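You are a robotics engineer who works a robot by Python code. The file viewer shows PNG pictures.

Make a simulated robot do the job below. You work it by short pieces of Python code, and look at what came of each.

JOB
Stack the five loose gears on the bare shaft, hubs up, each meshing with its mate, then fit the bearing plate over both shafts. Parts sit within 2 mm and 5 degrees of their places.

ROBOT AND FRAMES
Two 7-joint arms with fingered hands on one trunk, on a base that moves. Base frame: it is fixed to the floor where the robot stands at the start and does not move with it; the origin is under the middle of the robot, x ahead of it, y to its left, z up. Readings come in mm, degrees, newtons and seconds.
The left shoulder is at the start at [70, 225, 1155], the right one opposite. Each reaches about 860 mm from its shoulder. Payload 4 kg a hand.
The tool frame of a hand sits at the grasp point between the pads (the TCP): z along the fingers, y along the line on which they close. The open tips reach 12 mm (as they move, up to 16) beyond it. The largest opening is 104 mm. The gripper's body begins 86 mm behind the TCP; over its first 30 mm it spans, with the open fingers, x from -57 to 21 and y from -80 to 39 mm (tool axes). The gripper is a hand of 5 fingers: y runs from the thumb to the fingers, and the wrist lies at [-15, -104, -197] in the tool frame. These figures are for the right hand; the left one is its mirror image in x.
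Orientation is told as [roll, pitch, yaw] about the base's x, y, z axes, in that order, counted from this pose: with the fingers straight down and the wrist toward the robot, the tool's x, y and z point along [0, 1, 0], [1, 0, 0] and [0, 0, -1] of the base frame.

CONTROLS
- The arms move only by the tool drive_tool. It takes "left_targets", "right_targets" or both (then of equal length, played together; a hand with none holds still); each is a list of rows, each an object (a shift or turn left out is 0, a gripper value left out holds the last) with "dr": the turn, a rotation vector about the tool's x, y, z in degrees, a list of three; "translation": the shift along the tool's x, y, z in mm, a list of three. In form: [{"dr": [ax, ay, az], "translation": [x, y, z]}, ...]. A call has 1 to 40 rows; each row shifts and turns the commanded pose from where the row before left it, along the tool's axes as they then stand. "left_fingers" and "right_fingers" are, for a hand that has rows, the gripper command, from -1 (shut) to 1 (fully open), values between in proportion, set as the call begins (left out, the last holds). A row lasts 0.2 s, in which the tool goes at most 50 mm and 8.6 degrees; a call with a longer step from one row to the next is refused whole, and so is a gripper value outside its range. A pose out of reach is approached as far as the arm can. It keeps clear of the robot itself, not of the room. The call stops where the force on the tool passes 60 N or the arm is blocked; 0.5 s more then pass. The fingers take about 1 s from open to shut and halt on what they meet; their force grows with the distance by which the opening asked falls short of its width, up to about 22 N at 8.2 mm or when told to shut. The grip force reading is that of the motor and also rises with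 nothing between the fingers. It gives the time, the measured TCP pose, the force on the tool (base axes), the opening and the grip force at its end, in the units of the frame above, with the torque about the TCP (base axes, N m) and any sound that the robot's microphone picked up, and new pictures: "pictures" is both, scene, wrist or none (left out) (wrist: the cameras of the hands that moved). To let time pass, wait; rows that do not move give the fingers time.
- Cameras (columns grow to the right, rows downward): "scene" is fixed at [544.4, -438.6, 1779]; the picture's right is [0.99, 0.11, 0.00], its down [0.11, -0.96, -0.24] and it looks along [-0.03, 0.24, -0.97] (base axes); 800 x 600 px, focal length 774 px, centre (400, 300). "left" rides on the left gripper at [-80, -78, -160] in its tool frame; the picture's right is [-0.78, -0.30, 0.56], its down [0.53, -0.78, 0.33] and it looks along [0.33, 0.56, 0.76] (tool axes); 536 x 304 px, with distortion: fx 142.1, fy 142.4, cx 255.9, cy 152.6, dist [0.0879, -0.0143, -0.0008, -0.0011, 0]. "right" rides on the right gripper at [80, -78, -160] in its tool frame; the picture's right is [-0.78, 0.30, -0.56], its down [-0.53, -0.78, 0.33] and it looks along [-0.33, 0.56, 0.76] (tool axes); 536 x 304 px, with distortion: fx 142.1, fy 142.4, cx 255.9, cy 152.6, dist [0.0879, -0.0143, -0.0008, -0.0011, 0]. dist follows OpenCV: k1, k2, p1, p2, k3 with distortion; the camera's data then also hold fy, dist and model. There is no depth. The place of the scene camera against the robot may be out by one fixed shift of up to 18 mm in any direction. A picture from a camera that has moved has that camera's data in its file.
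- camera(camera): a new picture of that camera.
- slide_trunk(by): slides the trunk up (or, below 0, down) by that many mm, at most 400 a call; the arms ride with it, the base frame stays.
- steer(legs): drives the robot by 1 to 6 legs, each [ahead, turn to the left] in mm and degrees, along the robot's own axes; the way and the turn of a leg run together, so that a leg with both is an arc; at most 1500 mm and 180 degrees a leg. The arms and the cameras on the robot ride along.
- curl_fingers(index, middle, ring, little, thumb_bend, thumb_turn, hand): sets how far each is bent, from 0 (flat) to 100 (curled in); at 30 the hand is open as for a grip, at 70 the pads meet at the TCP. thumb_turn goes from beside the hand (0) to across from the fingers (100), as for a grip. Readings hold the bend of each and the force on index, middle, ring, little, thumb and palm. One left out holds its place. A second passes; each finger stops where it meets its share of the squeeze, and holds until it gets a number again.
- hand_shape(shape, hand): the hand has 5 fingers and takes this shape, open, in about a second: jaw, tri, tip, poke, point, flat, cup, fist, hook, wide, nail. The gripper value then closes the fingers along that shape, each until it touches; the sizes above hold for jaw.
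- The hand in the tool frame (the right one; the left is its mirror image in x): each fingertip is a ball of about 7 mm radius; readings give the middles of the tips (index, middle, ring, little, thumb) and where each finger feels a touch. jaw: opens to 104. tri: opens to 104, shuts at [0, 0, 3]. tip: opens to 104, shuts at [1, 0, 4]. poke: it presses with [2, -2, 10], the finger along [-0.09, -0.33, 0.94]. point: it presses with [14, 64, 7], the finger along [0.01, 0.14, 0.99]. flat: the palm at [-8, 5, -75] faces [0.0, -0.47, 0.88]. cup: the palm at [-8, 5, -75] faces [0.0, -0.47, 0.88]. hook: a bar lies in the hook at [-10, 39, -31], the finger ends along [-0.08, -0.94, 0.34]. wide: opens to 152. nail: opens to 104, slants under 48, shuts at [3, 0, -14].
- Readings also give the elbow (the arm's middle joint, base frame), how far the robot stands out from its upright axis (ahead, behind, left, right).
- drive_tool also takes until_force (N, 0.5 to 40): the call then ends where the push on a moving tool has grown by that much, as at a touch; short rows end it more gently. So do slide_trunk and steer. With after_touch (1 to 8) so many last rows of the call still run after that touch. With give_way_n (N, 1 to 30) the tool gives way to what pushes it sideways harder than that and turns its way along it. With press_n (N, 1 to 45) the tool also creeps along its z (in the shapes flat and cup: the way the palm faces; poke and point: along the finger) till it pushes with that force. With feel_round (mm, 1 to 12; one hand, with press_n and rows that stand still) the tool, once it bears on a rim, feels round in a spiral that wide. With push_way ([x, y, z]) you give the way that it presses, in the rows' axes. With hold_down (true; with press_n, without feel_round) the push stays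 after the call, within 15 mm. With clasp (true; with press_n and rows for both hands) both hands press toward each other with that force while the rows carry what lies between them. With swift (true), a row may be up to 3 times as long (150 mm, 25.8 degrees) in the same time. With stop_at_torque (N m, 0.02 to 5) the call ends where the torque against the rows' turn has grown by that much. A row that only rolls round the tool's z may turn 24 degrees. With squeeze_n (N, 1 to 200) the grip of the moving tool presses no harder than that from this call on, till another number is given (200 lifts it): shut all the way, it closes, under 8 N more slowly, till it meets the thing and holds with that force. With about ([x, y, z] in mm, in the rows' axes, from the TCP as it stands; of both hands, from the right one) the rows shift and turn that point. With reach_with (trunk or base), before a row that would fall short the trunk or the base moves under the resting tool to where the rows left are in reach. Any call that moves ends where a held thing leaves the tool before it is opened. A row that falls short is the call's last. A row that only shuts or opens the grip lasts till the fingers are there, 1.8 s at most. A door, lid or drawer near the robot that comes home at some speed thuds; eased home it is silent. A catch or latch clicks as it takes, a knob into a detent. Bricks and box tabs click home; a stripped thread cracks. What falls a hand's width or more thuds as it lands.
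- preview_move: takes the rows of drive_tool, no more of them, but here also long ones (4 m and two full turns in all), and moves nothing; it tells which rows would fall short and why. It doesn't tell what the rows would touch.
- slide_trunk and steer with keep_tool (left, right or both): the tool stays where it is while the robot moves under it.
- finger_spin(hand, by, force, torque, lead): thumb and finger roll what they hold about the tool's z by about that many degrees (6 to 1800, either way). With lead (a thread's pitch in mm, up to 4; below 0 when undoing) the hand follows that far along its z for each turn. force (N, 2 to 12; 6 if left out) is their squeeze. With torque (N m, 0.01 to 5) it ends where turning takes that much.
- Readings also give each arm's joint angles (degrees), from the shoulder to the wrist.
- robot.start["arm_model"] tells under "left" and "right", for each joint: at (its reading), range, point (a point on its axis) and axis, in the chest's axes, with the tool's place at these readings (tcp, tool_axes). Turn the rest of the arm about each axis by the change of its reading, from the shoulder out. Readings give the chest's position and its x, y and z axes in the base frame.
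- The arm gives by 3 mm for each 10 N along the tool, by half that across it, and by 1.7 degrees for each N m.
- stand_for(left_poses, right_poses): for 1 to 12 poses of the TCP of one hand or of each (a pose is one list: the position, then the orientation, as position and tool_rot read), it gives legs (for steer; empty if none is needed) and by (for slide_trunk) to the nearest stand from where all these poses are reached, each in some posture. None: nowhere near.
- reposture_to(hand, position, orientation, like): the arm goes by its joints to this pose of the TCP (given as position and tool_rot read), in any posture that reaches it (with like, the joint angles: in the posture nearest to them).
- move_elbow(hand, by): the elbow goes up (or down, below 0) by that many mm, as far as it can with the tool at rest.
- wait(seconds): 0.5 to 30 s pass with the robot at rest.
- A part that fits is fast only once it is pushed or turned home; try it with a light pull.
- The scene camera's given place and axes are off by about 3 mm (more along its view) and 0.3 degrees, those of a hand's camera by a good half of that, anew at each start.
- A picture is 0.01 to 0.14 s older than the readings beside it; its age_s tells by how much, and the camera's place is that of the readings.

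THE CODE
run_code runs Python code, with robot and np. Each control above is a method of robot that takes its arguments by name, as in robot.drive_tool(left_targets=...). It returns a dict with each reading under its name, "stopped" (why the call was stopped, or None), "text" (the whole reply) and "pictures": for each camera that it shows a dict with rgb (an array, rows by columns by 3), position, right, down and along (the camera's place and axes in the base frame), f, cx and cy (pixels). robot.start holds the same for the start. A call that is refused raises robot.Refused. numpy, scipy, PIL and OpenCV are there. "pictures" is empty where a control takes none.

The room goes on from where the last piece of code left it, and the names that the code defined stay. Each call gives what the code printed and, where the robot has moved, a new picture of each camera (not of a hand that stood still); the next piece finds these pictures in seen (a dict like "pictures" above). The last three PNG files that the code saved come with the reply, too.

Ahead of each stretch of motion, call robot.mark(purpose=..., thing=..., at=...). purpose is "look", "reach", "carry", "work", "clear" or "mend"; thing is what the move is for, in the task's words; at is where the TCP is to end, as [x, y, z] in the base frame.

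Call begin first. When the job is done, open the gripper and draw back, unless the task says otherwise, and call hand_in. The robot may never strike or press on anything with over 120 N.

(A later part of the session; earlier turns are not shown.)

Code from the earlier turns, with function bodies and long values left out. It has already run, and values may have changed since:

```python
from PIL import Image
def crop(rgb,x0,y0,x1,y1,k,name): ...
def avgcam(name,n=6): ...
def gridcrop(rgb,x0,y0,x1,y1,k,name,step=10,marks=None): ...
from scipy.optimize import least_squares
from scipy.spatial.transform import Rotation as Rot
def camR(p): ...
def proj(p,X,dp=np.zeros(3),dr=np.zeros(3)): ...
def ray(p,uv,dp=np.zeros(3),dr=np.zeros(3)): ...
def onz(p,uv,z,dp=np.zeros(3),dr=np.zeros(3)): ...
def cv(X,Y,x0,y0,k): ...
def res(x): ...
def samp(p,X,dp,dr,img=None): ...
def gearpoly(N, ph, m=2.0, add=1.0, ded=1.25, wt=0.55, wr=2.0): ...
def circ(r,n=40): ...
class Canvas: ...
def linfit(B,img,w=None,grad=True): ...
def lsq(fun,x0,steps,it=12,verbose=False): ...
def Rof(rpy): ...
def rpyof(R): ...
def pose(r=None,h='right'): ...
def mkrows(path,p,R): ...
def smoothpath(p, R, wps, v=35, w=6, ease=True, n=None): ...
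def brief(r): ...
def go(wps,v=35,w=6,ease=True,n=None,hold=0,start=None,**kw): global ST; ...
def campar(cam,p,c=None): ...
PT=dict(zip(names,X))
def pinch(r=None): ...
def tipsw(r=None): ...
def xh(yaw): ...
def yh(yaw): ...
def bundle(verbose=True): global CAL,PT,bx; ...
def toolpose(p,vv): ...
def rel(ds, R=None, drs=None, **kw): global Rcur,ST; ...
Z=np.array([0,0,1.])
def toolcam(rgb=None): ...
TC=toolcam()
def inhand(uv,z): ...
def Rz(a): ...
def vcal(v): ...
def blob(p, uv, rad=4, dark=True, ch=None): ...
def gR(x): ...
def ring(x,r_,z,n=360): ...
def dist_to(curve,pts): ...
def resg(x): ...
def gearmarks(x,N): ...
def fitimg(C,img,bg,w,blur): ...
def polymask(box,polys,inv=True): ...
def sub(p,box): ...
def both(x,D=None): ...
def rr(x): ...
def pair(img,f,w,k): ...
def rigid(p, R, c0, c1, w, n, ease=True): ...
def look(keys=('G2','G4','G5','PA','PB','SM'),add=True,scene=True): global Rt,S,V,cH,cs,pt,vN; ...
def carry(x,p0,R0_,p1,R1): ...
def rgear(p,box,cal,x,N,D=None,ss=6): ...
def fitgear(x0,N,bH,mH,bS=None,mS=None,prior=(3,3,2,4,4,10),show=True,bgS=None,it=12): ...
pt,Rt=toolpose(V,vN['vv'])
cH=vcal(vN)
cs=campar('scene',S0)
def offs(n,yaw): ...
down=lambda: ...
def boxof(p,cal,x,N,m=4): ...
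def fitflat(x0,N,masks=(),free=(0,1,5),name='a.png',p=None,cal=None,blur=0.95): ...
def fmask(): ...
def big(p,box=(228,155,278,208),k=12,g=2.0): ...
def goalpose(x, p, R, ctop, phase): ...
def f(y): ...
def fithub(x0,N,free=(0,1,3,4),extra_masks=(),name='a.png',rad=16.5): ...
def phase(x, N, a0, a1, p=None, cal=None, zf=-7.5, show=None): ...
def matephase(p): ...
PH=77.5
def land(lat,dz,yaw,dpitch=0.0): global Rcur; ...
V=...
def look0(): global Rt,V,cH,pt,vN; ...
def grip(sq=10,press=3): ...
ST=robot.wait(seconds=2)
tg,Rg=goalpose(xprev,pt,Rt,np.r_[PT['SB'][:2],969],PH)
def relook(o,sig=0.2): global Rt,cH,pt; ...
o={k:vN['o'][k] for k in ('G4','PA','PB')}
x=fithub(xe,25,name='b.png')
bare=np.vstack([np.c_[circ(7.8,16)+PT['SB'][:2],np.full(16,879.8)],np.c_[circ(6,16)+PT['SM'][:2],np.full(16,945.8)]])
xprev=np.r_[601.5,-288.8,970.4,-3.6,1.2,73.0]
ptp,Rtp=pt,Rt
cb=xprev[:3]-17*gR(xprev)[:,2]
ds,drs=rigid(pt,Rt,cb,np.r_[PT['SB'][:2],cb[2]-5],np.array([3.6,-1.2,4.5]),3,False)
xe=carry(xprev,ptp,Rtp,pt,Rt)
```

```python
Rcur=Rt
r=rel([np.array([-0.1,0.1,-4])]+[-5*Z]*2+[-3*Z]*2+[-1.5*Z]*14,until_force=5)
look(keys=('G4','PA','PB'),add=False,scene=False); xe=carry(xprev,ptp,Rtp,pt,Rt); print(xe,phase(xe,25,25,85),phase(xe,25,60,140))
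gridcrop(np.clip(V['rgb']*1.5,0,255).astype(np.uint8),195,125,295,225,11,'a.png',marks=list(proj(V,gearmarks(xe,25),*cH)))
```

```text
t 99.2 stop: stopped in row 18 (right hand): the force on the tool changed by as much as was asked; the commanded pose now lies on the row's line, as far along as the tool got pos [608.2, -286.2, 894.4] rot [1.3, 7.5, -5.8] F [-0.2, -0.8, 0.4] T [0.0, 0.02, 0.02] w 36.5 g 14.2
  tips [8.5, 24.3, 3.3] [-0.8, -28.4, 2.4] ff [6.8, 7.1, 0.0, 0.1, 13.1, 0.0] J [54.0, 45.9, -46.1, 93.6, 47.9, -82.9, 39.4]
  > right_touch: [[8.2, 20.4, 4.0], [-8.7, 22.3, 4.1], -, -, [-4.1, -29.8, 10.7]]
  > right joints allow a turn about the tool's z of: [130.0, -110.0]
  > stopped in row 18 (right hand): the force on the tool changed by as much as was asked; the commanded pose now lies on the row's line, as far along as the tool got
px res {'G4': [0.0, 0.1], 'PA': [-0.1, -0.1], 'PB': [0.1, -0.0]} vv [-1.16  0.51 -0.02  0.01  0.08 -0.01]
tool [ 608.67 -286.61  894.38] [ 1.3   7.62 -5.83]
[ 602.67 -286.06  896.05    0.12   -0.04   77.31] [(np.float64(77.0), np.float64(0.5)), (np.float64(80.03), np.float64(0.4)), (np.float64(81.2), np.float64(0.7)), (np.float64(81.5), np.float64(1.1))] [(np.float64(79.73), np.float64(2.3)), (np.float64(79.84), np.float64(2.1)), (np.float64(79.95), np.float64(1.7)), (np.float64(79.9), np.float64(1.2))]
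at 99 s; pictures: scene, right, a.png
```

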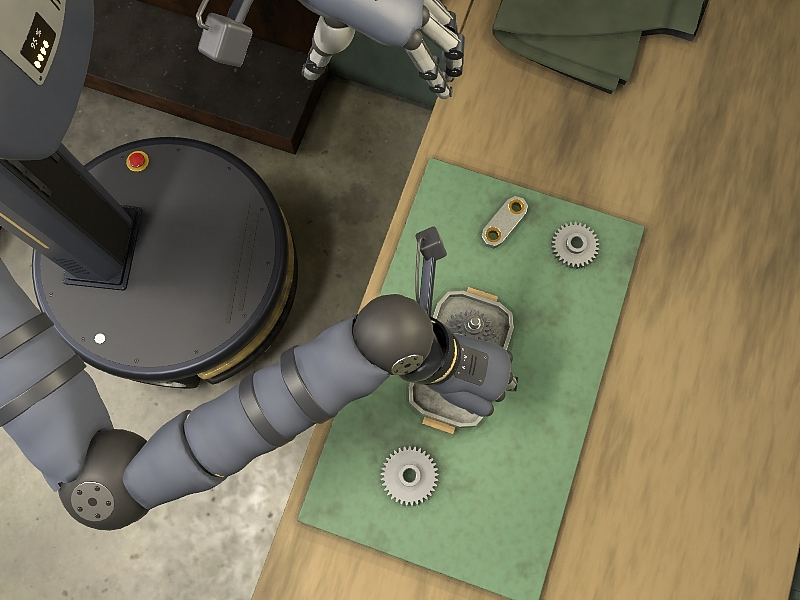

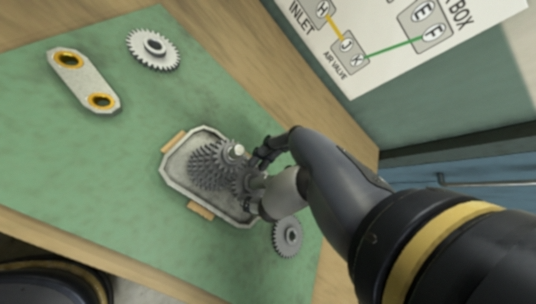

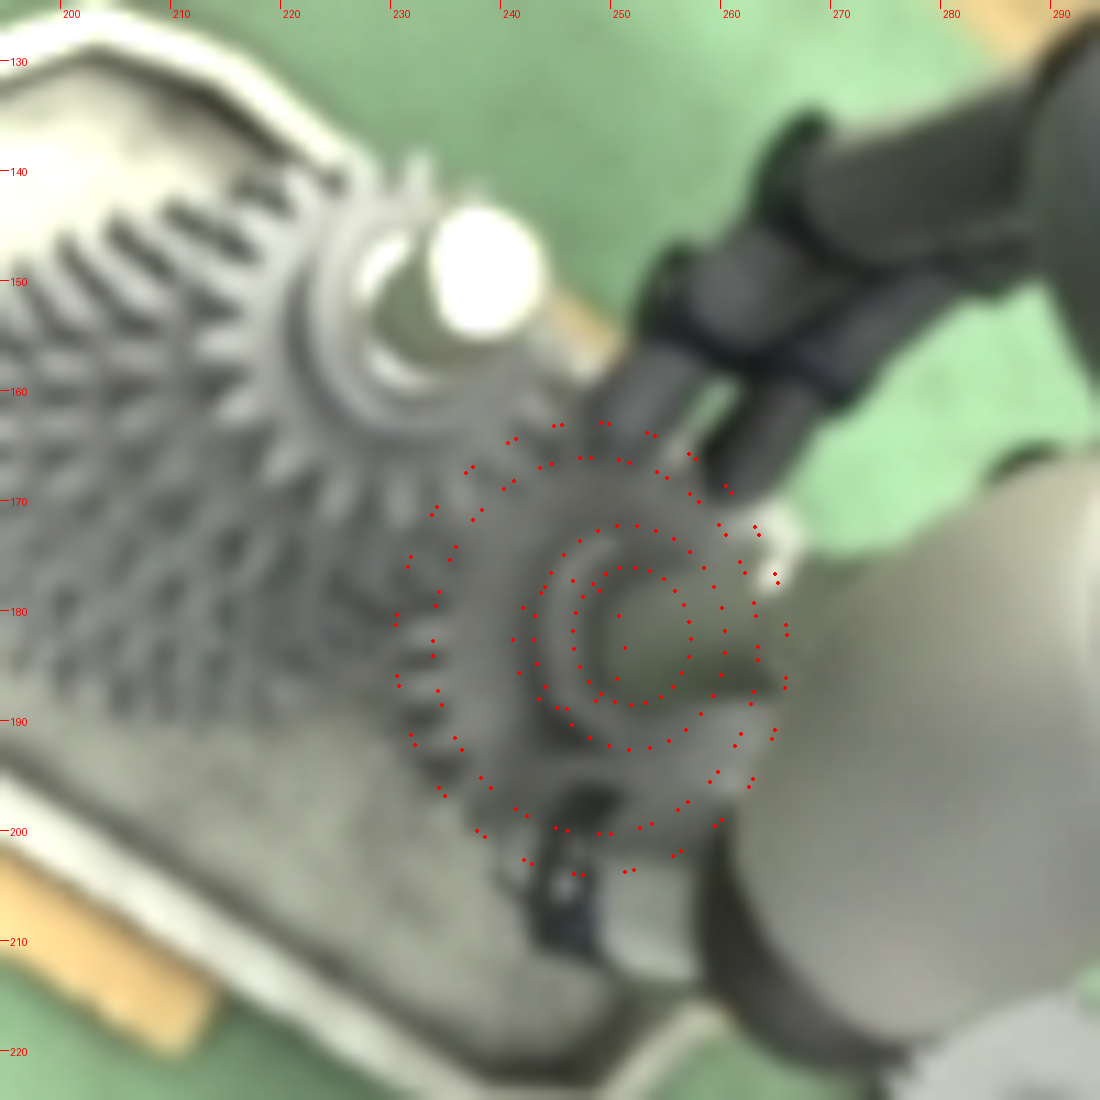

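```python
robot.mark(purpose="clear",thing="gear with 25 teeth",at=[610,-285,962])
Rcur=Rt; p0=pt.copy()
r=rel([0*Z,0*Z,0*Z,3*Z,9*Z,16*Z],right_fingers=0.33); p0=p0+28*Z
yaw=-6.0; Rg=Rof([0,-0.6,yaw]); tgt=np.r_[PT['G4'][:2],856]+0.8*yh(yaw)
robot.mark(purpose="reach",thing="gear with 29 teeth",at=[float(tgt[0]),float(tgt[1]),843])
r=go([(np.array([611,-283,957]),Rof([0.5,5,-6])),(np.array([632,-256,970]),Rof([0,3,-6])),(np.array([675,-195,962]),Rg),(tgt+[-10,-14,32],Rg),(tgt+[0,0,8],Rg),(tgt,Rg)],v=28,start=(p0,Rcur),hold=2); print(ST['right_fingertips'])
Rcur=Rg
look0(); S=avgcam('scene',4)
x=fitflat(np.r_[PT['G4'],0,0,80.9],29,masks=fmask()); d=x[:3]-pt; print('gear from TCP',d@xh(yaw),d@yh(yaw),d[2])
gridcrop(S['rgb'],420,300,515,405,10,'c.png',marks=proj(S,gearmarks(np.r_[PT['SB'][:2],896.8,0,0,77.5],25),*cs))
print(matephase(S),phase(np.r_[PT['SB'][:2],896.8,0,0,77.5],25,150,390,S,cs))
```

```text
t 101.7 stop: None pos [608.9, -286.2, 924.8] rot [1.3, 7.5, -5.8] F [0.0, 0.5, 0.0] T [0.01, -0.01, 0.01] w 69.8 g 0.0
  tips [9.0, 41.4, 3.5] [-0.2, -43.5, 3.0] ff [0.1, 0.1, 0.1, 0.0, 0.1, 0.0] J [56.7, 45.9, -45.0, 94.2, 49.4, -86.3, 39.0]
  > right joints allow a turn about the tool's z of: [130.0, -120.0]
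t 105.2 stop: None pos [741.6, -97.4, 858.2] rot [0.0, -0.7, -5.9] F [-0.4, -0.4, 0.6] T [-0.02, -0.04, -0.01] w 69.9 g 0.1
  tips [9.0, 41.4, 3.5] [-0.2, -43.5, 3.0] ff [0.0, 0.1, 0.0, 0.0, 0.0, 0.0] J [65.2, 10.3, -56.7, 55.4, 28.1, -69.1, 44.7]
  > left_mean force: [-0.15, -0.06, -0.14]
  > right_mean force: [-0.18, -0.01, -0.37]
  > right joints allow a turn about the tool's z of: [50.0, -60.0]
[[9.0, 41.4, 3.5], [-7.5, 40.1, 3.7], [-25.4, -7.0, -55.9], [-35.7, -7.8, -61.8], [-0.2, -43.5, 3.0]]
tool [741.9  -97.83 857.52] [ 0.01 -0.69 -5.89]
fit [741.82 -96.97 848.81   0.     0.    80.76] rms 11.03089728181887
gear from TCP 0.8459650648231992 -0.16882971619278792 -8.70687458019097
{33: np.float64(-0.04), 29: np.float64(-1.18), 25: np.float64(-0.75), 21: np.float64(-0.05), 17: np.float64(-0.69)} [(np.float64(76.8), np.float64(13.0)), (np.float64(77.12), np.float64(13.5)), (np.float64(77.31), np.float64(9.7)), (np.float64(77.11), np.float64(7.0))]
at 105 s; pictures: scene, right, a.png, c.png
```

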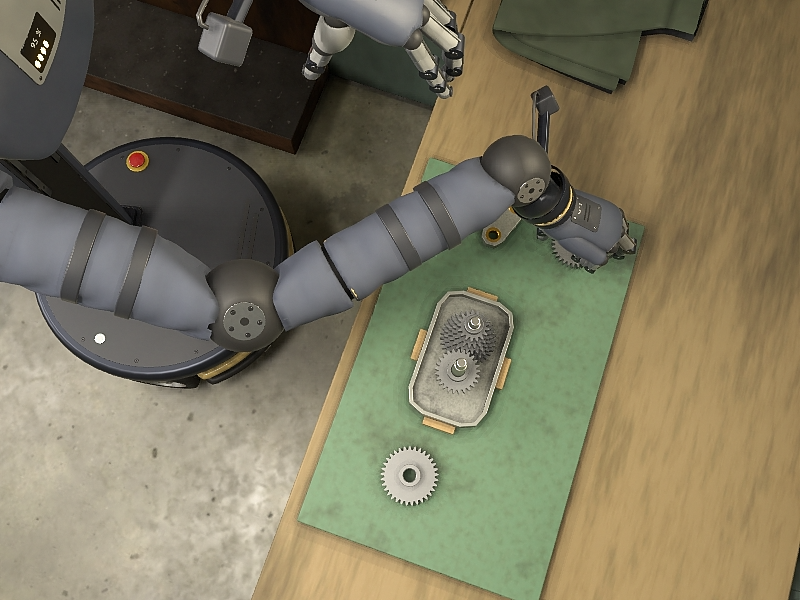

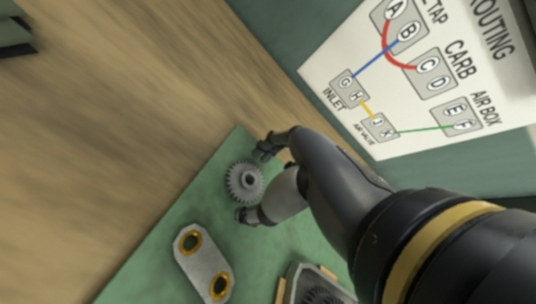

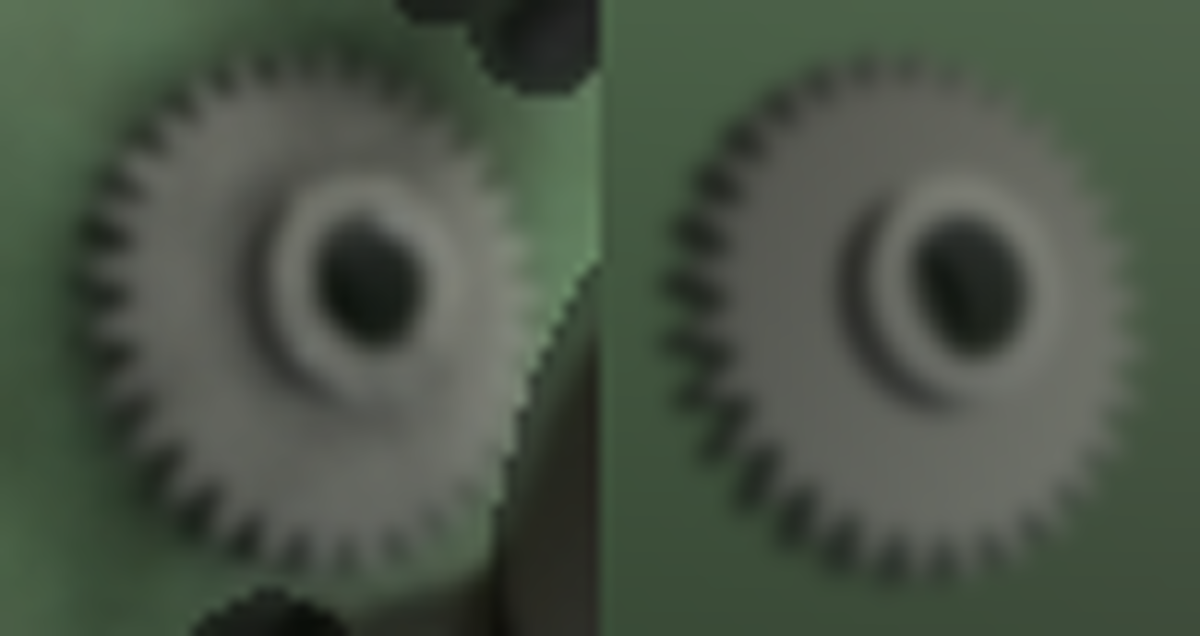

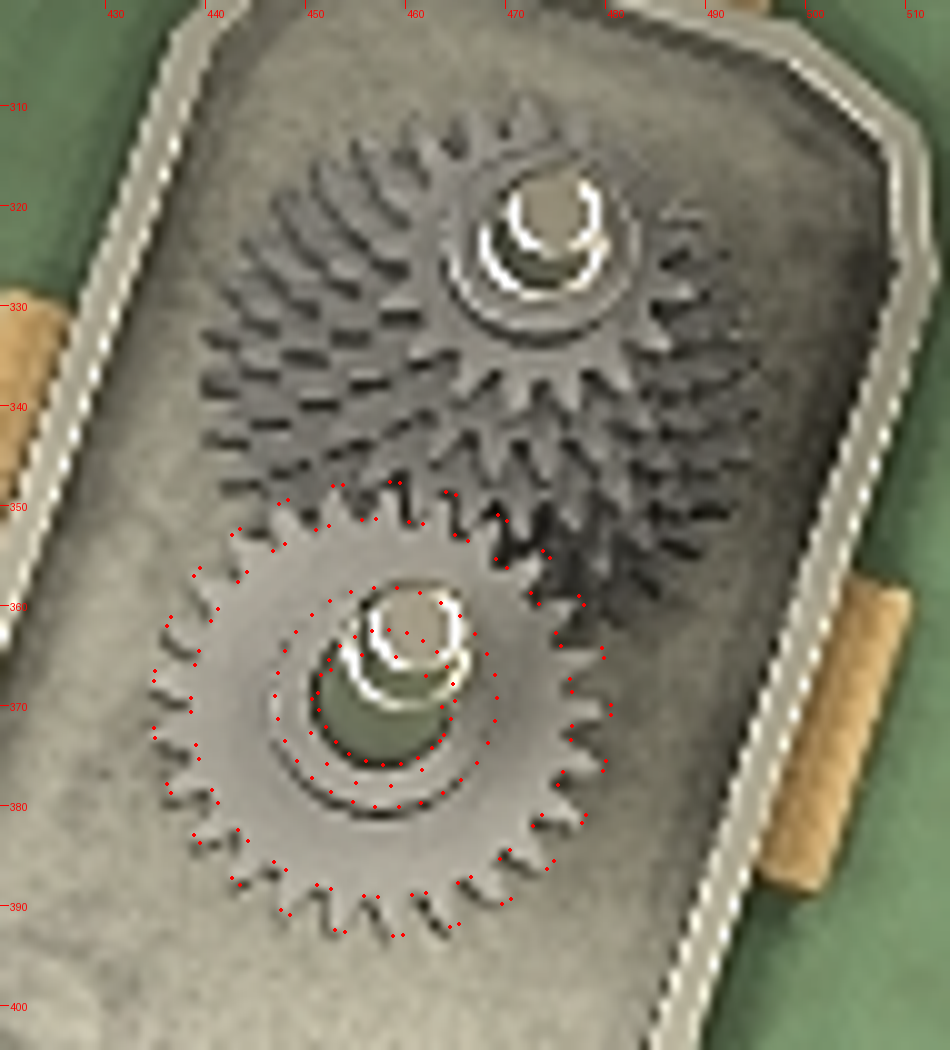

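```python
g4=x.copy(); Rcur=Rt
def land(lat,dz,yaw,dpitch=0.0,press=3.5):
    global Rcur
    rows=[lat-(dz-6)*0.55*Z,-(dz-6)*0.45*Z,-2*Z]+[-1*Z]*10
    R_=Rot.from_rotvec(dpitch*xh(yaw),degrees=True).as_matrix()@Rcur
    r=rel(rows,drs=[dpitch*xh(yaw)]+[0*Z]*(len(rows)-1),until_force=4); Rcur=R_
    return rel([0*Z]*2,press_n=press,push_way=down())
r=land(0.5*xh(yaw)+0.8*yh(yaw),13.8,yaw)
if ST['right_finger forces'][4]>1.0 and abs(ST['right_position'][2]-843.8)<2.2:
    grip(12,3.5)
look0(); Vm=V
x=fitflat(g4,29,masks=fmask()); d=x[:3]-pt; print('gear from TCP',d@xh(yaw),d@yh(yaw),d[2])
```

```text
t 107.9 stop: stopped in row 11 (right hand): the force on the tool changed by as much as was asked; the commanded pose now lies on the row's line, as far along as the tool got pos [744.4, -97.4, 844.3] rot [0.0, -0.6, -5.9] F [0.0, -0.1, 0.8] T [-0.03, 0.04, 0.02] w 69.4 g 0.1
  tips [9.0, 41.4, 3.5] [-0.2, -43.5, 3.0] ff [0.0, 0.0, 0.0, 0.1, 0.5, 0.0] J [64.5, 9.4, -56.8, 53.0, 27.5, -67.0, 44.4]
  > right_touch: [-, -, -, -, [3.2, -47.8, 11.1]]
  > right joints allow a turn about the tool's z of: [40.0, -60.0]
  > stopped in row 11 (right hand): the force on the tool changed by as much as was asked; the commanded pose now lies on the row's line, as far along as the tool got
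t 108.6 stop: None pos [742.5, -96.3, 843.3] rot [0.0, -0.7, -5.9] F [0.0, -0.2, 3.3] T [0.05, 0.13, -0.02] w 68.3 g 0.1
  tips [9.0, 41.4, 3.5] [0.2, -41.6, 3.5] ff [0.1, 0.2, 0.0, 0.0, 3.1, 0.1] J [64.4, 9.5, -56.8, 53.2, 27.4, -67.0, 44.4]
  > left_mean force: [0.05, 0.39, 0.1]
  > right_mean force: [-0.31, -0.2, 2.54]
  > right_touch: [-, -, -, -, [4.4, -47.7, 10.8]]
  > right joints allow a turn about the tool's z of: [40.0, -60.0]
t 110.3 stop: None pos [742.4, -97.6, 843.1] rot [0.1, -0.5, -5.8] F [-2.1, 0.7, 3.4] T [0.06, 0.2, 0.04] w 55.2 g 12.0
  tips [8.7, 34.0, 4.0] [0.1, -37.7, 3.3] ff [3.4, 3.6, 0.0, 0.0, 10.8, 0.0] J [64.4, 9.5, -56.7, 53.2, 27.6, -67.1, 44.3]
  > left_mean force: [0.05, 0.0, -0.15]
  > right_mean force: [-0.39, 0.18, 3.92]
  > right_touch: [[7.0, 27.9, 4.0], [-7.6, 29.2, 4.4], -, -, [2.5, -34.9, 6.2]]
  > right joints allow a turn about the tool's z of: [40.0, -60.0]
[[8.7, 34.0, 4.0], [-8.5, 33.4, 4.8], [-25.2, -7.4, -58.6], [-35.6, -8.5, -64.1], [0.1, -37.7, 3.3]]
tool [742.13 -97.41 843.21] [ 0.12 -0.49 -5.83]
fit [739.53 -96.67 848.81   0.     0.    81.54] rms 7.87872266073264
gear from TCP 0.4677142040660049 -2.6675144530352326 5.608545999217199
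at 110 s; pictures: scene, right, a.png
```

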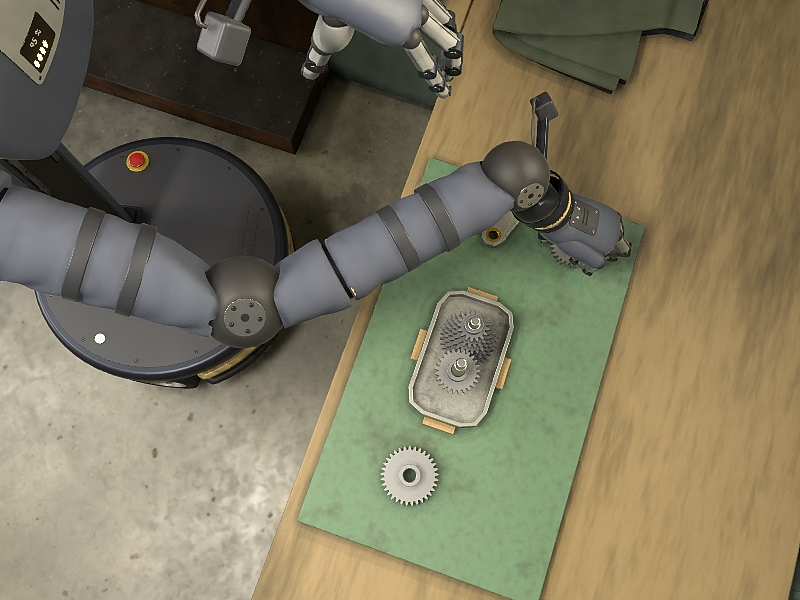

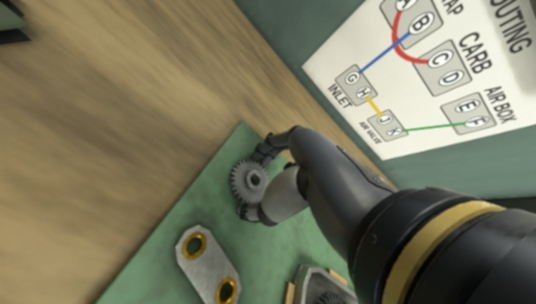

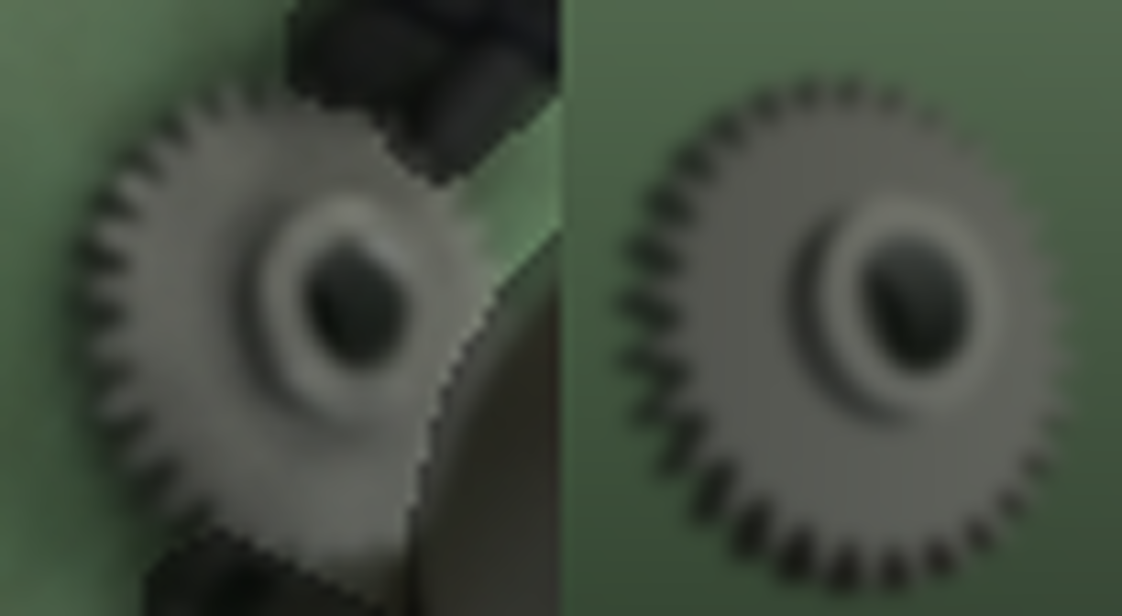

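```python
xm=x.copy(); ptp,Rtp=pt,Rt; Rcur=Rt
robot.mark(purpose="carry",thing="gear with 29 teeth",at=[604,-287,908])
r=rel([2*Z,3*Z,4*Z,3*Z,0*Z,0*Z]); print(ST['right_fingertips'])
look0(); xe=carry(xm,ptp,Rtp,pt,Rt); Image.fromarray(np.hstack([big(Vm,(225,155,275,210)),big(V,(225,155,275,210))])).save('c.png')
```

```text
t 111.7 stop: None pos [744.2, -97.6, 854.2] rot [0.0, -0.7, -5.9] F [0.3, -0.7, -2.8] T [0.0, 0.0, 0.03] w 53.3 g 11.6
  tips [8.4, 32.8, 4.5] [0.8, -36.2, 2.4] ff [5.0, 7.0, 0.0, 0.0, 12.6, 0.0] J [65.1, 9.7, -56.4, 54.1, 27.7, -68.3, 44.2]
  > left_mean force: [0.0, -0.15, 0.19]
  > right_mean force: [0.08, 0.42, -1.44]
  > right_touch: [[6.2, 29.2, 3.3], [-8.1, 29.1, 5.3], -, -, [0.0, -31.0, 3.4]]
  > right joints allow a turn about the tool's z of: [50.0, -60.0]
[[8.4, 32.8, 4.5], [-8.5, 33.4, 4.8], [-25.1, -5.4, -65.7], [-37.4, -5.9, -69.8], [0.8, -36.2, 2.4]]
tool [744.11 -98.01 853.97] [-0.   -0.68 -5.91]
at 112 s; pictures: scene, right, c.png
```

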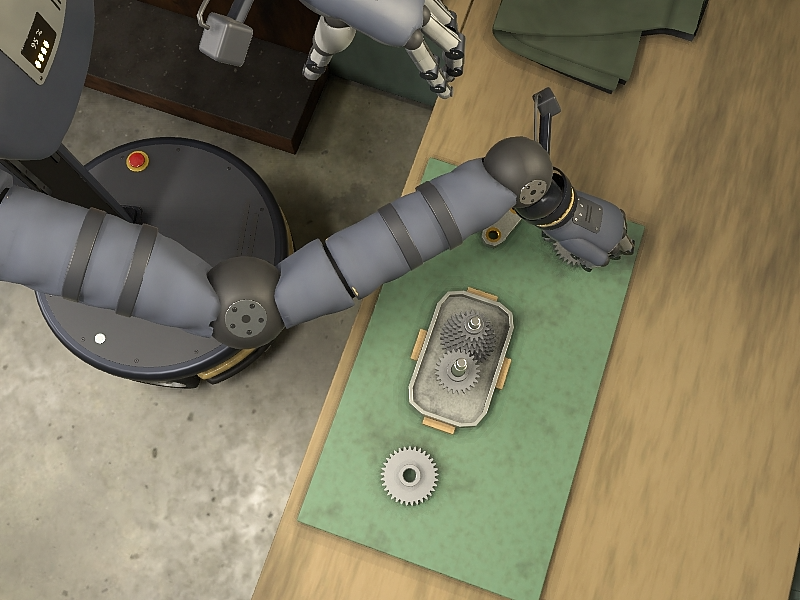

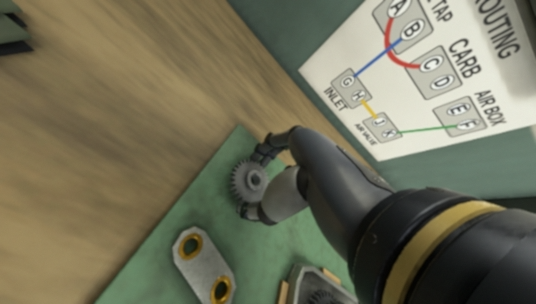

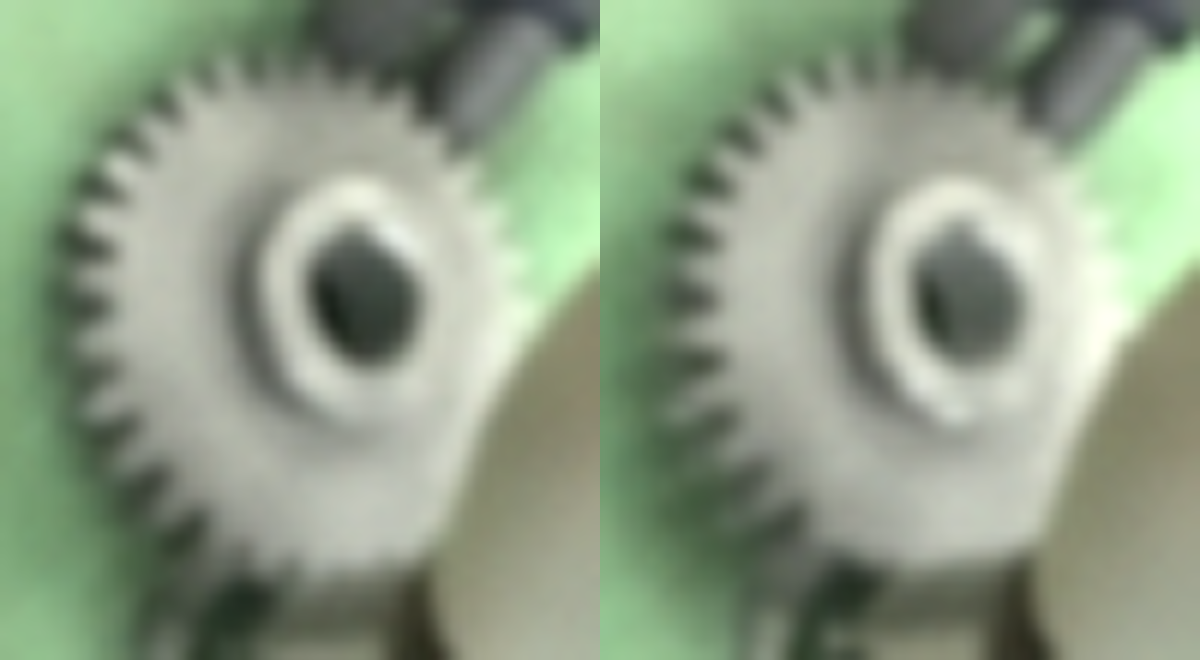

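```python
Va=V; w0=ST['right_width']
ST=robot.wait(seconds=1.0); brief(ST)
Vb=avgcam('right',4); df=np.abs(sub(Vb,(235,160,270,200)).astype(float)-sub(Va,(235,160,270,200))).mean(); print(df)
if df<2.5 and abs(ST['right_width']-w0)<1.6:
    xprev=xe.copy(); xprev[3]=1.5; xprev[1]-=0.3; ptp,Rtp=pt,Rt
    tg,Rg=goalpose(xprev,pt,Rt,np.r_[PT['SB'][:2],969],PH); print(tg,rpyof(Rg))
    r=go([(pt+[-5,-6,22],Rt),(np.array([690,-165,948]),Rt),(np.array([650,-225,973]),Rg),(tg+[10,14,8],Rg),(tg,Rg)],v=23,start=(pt,Rt),hold=1); print(ST['right_fingertips'])
    Rcur=Rg
    look(keys=('PA','PB','SM'),add=False,scene=False); xe=carry(xprev,ptp,Rtp,pt,Rt); print(xe)
    x=fithub(xe,29,name='b.png')
    print('tips in gear frame',(pt+np.array(ST['right_fingertips'])[[0,1,4]]@Rt.T-x[:3])@gR(x))
    print(x[:3]-17*gR(x)[:,2]-PT['SB'],phase(x,29,25,85),phase(x,29,60,140))
    bare=np.vstack([np.c_[circ(7.8,16)+PT['SB'][:2],np.full(16,896.8)],np.c_[circ(6,16)+PT['SM'][:2],np.full(16,945.8)]])
    gridcrop(np.clip(V['rgb']*1.5,0,255).astype(np.uint8),195,140,295,225,12,'a.png',marks=list(proj(V,np.vstack([gearmarks(x,29),bare]),*cH)))
```

```text
t 112.7 stop: None pos [744.3, -95.7, 855.0] rot [0.1, -0.8, -6.0] F [0.8, -0.8, 0.4] T [0.01, 0.0, 0.0] w 33.8 g 0.0
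  tips [7.9, 20.6, 2.8] [1.0, -12.9, -0.3] ff [0.4, 0.2, 0.0, 0.0, 0.0, 0.1] J [65.1, 9.7, -56.4, 54.2, 27.7, -68.4, 44.2]
  > left_mean force: [0.02, 0.07, -0.04]
  > right_mean force: [-0.34, -0.19, -1.16]
  > right_touch: [[6.7, 15.9, 6.4], -, -, -, -]
23.888333333333332
at 113 s; pictures: scene, right
```

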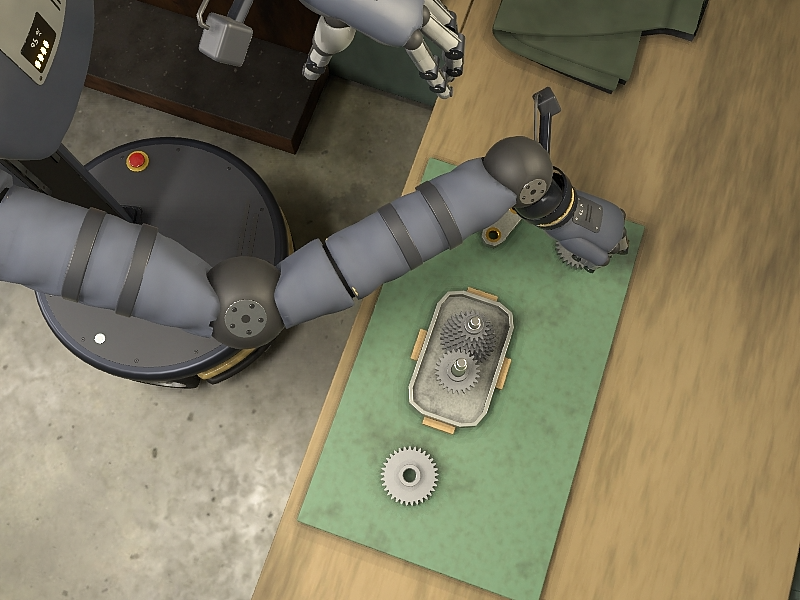

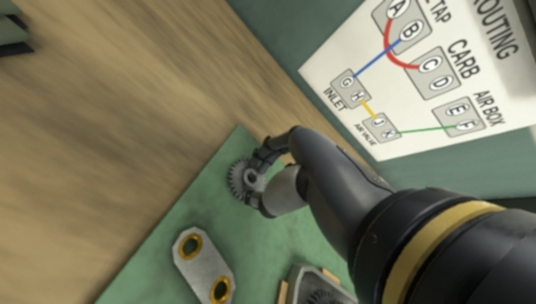

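```python
ST=robot.wait(seconds=0.5); brief(ST); print(ST['right_fingertips'])
look0(); S=avgcam('scene',4)
gridcrop(np.clip(V['rgb']*1.7,0,255).astype(np.uint8),215,140,290,215,13,'a.png',marks=list(proj(TC,np.array(ST['right_fingertips']),*campar('right',TC))))
gridcrop(S['rgb'],535,195,645,290,9,'b.png')
```

```text
t 114.2 stop: None pos [743.0, -97.6, 857.3] rot [0.1, -0.8, -6.0] F [0.1, 0.2, 2.8] T [0.01, -0.03, -0.02] w 22.4 g 10.4
  tips [8.3, 18.9, 2.2] [0.8, -5.7, 1.8] ff [1.0, 2.3, 0.0, 0.0, 7.3, 0.1] J [65.2, 9.8, -56.3, 54.3, 27.7, -68.5, 44.3]
  > left_mean force: [-0.23, 0.23, -0.02]
  > right_mean force: [-1.63, 0.31, 3.0]
  > right_touch: [[6.8, 16.4, 8.3], [-5.0, 17.4, 9.0], -, -, [0.0, -6.6, 9.3]]
[[8.3, 18.9, 2.2], [-10.1, 19.6, 2.8], [-24.1, -6.5, -60.8], [-36.1, -7.7, -66.2], [0.8, -5.7, 1.8]]
tool [743.78 -97.52 856.3 ] [ 0.01 -0.81 -5.93]
at 114 s; pictures: scene, right, a.png, b.png
```

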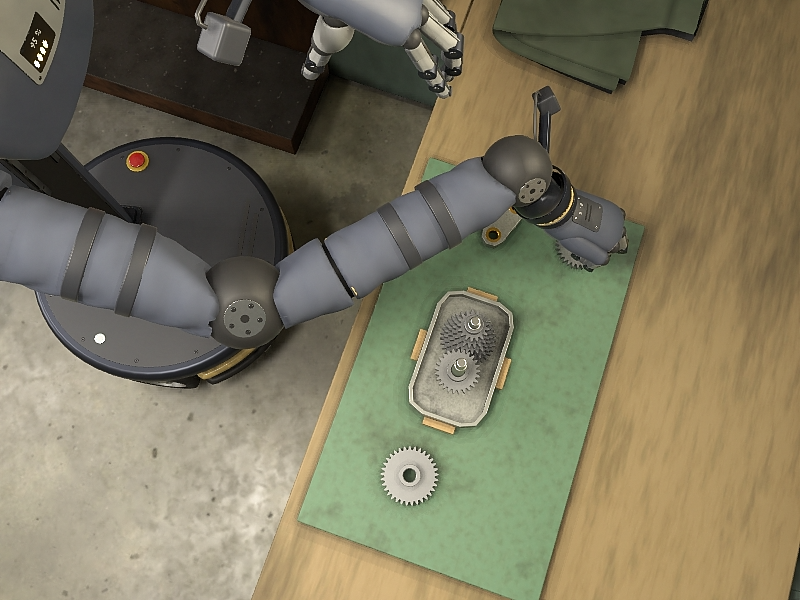

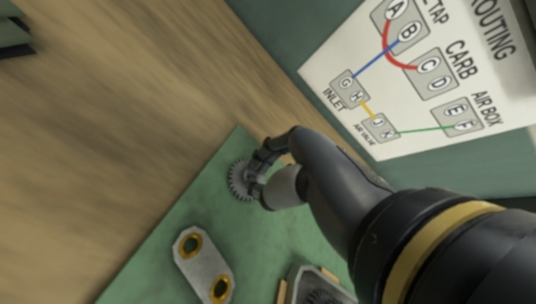

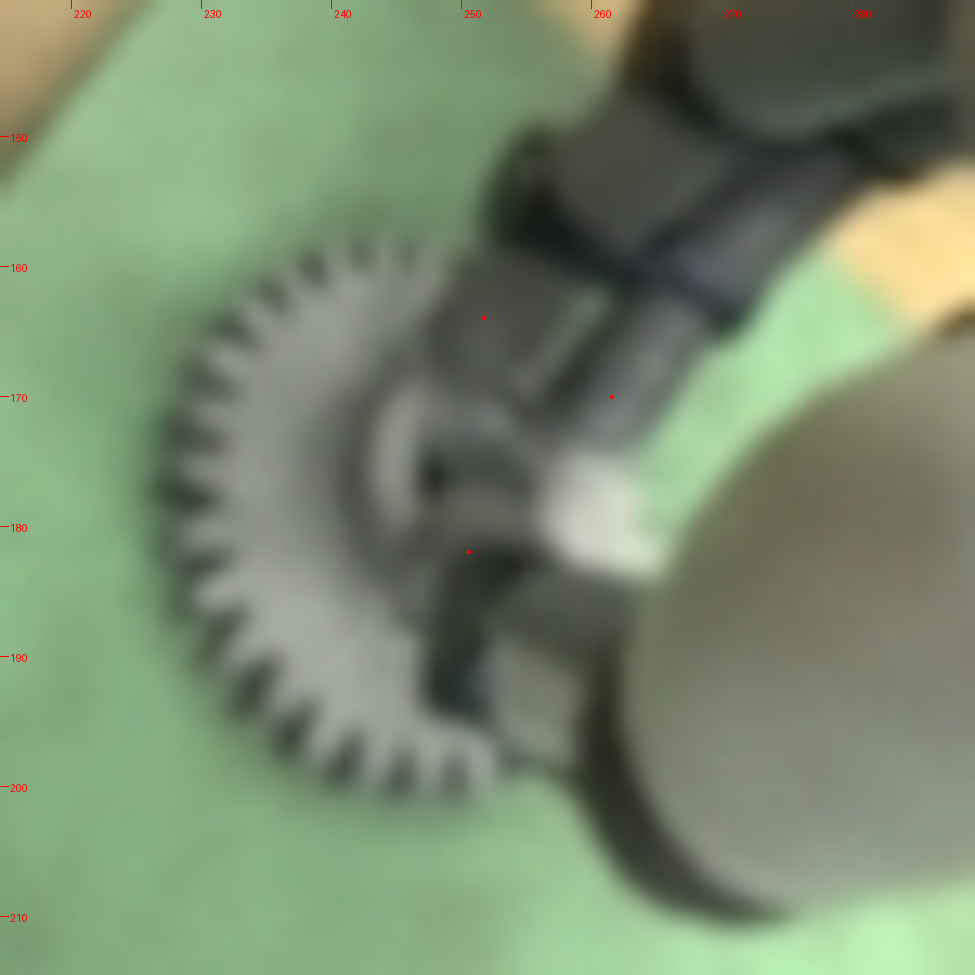

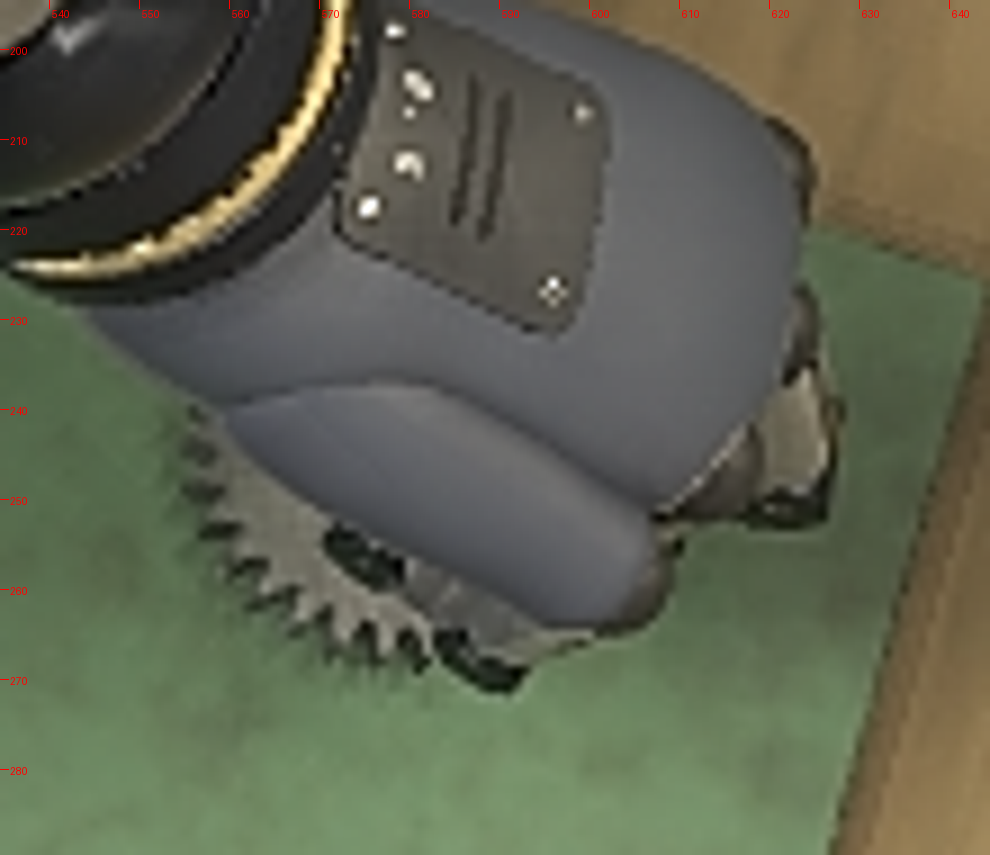

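```python
robot.mark(purpose="mend",thing="gear with 29 teeth",at=[744,-98,842])
Rcur=Rt
r=rel([0*Z,3*Z,6*Z,6*Z,3*Z],right_fingers=0.1)
ST=robot.hand_shape(shape='nail',hand='right'); brief(ST); print(ST['right_fingertips'],ST['right_bend'])
look(keys=('PA','PB'),add=False,scene=False)
x=fitflat(g4+[3,0,0,0,0,0],29,masks=fmask()); d=x[:3]-pt; print('gear from TCP',d@xh(yaw),d@yh(yaw),d[2])
```

```text
t 116.5 stop: None pos [743.0, -98.3, 871.7] rot [0.0, -0.8, -6.0] F [0.3, -0.5, -0.4] T [0.05, 0.0, -0.01] w 57.2 g 0.0
  tips [8.9, 35.5, 4.8] [-0.1, -37.3, 2.4] ff [0.0, 0.0, 0.1, 0.0, 0.1, 0.1] J [66.2, 10.1, -55.7, 55.7, 28.2, -70.6, 43.9]
  > right joints allow a turn about the tool's z of: [50.0, -60.0]
t 117.4 stop: None pos [743.0, -98.4, 871.7] rot [0.0, -0.8, -6.0] F [-0.4, -0.3, 0.5] T [-0.01, -0.01, 0.03] w 92.6 g 0.2
  tips [1.0, 57.9, 1.9] [0.6, -58.1, 2.1] ff [0.1, 0.0, 0.0, 0.1, 0.1, 0.0] J [66.2, 10.1, -55.7, 55.7, 28.2, -70.6, 43.9]
[[1.0, 57.9, 1.9], [-8.8, -3.9, -44.7], [-25.4, -8.4, -55.6], [-35.8, -7.4, -62.0], [0.6, -58.1, 2.1]] [32.0, 92.0, 95.0, 96.0, 33.0, 98.0]
px res {'PA': [0.1, -0.1], 'PB': [-0.0, 0.0]} vv [ 0.31 -0.57  0.35 -0.01 -0.08 -0.05]
tool [743.72 -98.27 871.47] [-0.03 -0.79 -5.99]
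fit [747.7  -98.31 848.81   0.     0.    81.46] rms 10.695725383690233
gear from TCP 0.37207933350794586 3.959653423218224 -22.6563640279237
at 118 s; pictures: scene, right, a.png
```

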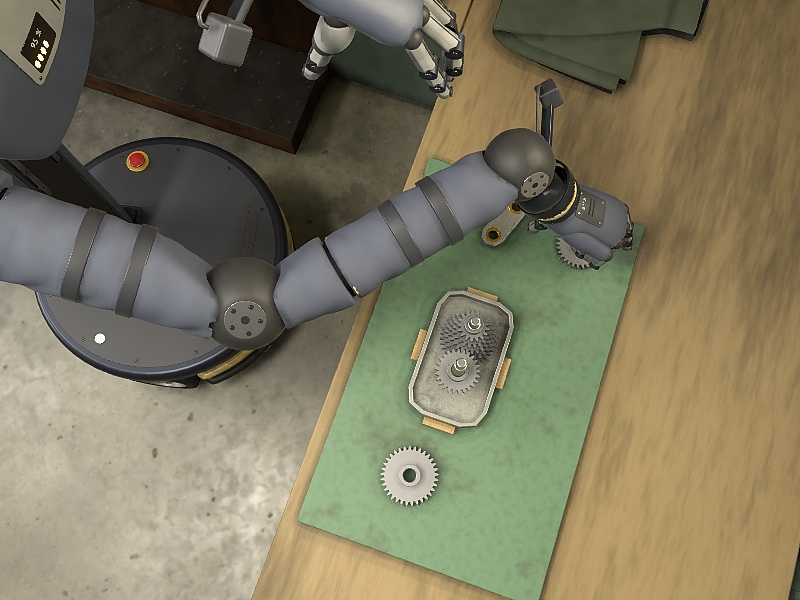

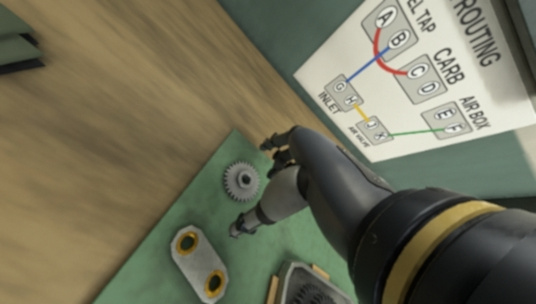

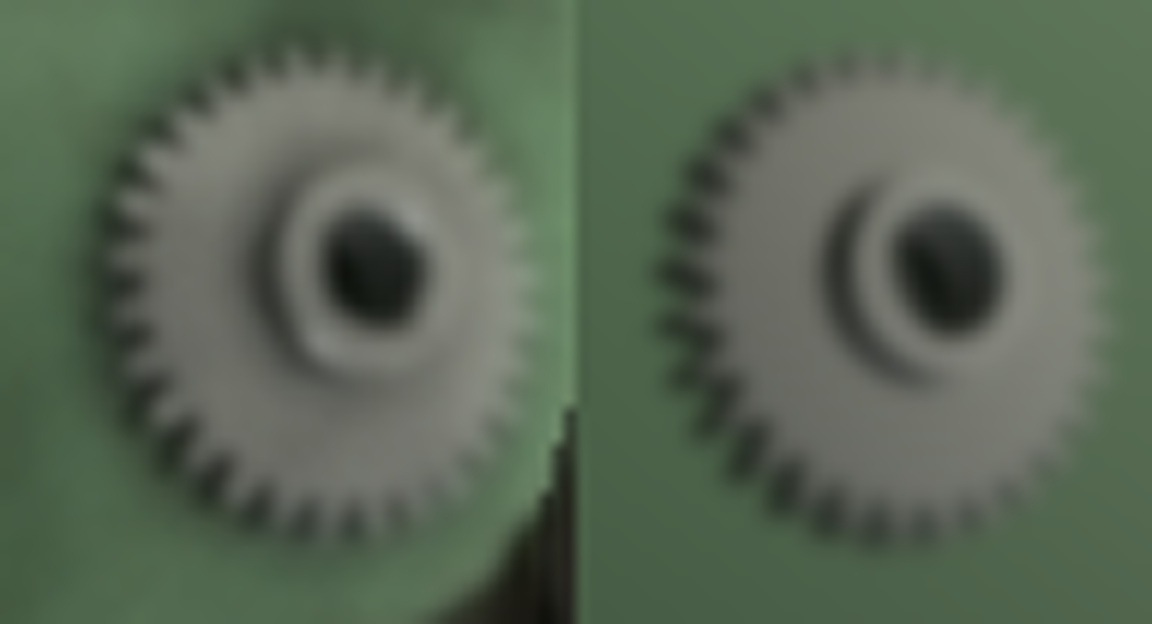

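```python
g4=x.copy(); Rcur=Rt; lat=4.6*yh(yaw)-1.0*xh(yaw)
R_=Rot.from_rotvec(0.6*xh(yaw),degrees=True).as_matrix()@Rcur
r=rel([lat/2-3*Z,lat/2-4*Z,-3*Z,0*Z,0*Z],drs=[0.6*xh(yaw)]+[0*Z]*4,right_fingers=-0.29); print(ST['right_fingertips'],ST['right_bend'])
look(keys=('PA','PB'),add=False,scene=False)
x=fitflat(g4,29,masks=fmask()); d=x[:3]-pt; print('gear from TCP',d@xh(yaw),d@yh(yaw),d[2]); print(tipsw())
gridcrop(np.clip(V['rgb']*1.7,0,255).astype(np.uint8),215,140,290,215,13,'b.png',marks=list(proj(TC,np.array(ST['right_fingertips']),*campar('right',TC))))
```

```text
t 121.1 stop: None pos [747.8, -99.8, 860.5] rot [-0.2, -0.3, -5.9] F [-0.3, 0.5, 0.4] T [-0.03, 0.0, 0.03] w 38.9 g 0.1
  tips [1.9, 25.4, -13.3] [1.2, -25.9, -14.9] ff [0.0, 0.0, 0.1, 0.0, 0.0, 0.0] J [66.1, 9.1, -55.7, 52.4, 28.3, -68.7, 42.8]
  > left_mean force: [-0.4, 0.16, -0.12]
  > right_mean force: [0.1, -0.01, -0.17]
  > right joints allow a turn about the tool's z of: [40.0, -60.0]
[[1.9, 25.4, -13.3], [-9.4, -3.8, -47.6], [-24.9, -6.3, -56.3], [-35.8, -7.4, -62.0], [1.2, -25.9, -14.9]] [68.0, 93.0, 96.0, 97.0, 44.0, 100.0]
px res {'PA': [0.0, -0.0], 'PB': [-0.0, 0.0]} vv [-0.93 -0.24  0.92  0.01 -0.08 -0.  ]
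tool [748.14 -99.87 860.  ] [-0.2  -0.22 -5.92]
fit [747.56 -97.73 848.81   0.     0.    81.38] rms 8.259020262457977
gear from TCP 2.071313038138016 -0.8002651954939972 -11.181697824229786
[[ 773.2  -100.47  873.93]
 [ 742.82 -108.57  908.11]
 [ 738.7  -123.69  916.85]
 [ 736.46 -134.4   922.58]
 [ 722.09  -95.88  875.26]]
at 121 s; pictures: scene, right, a.png, b.png
```

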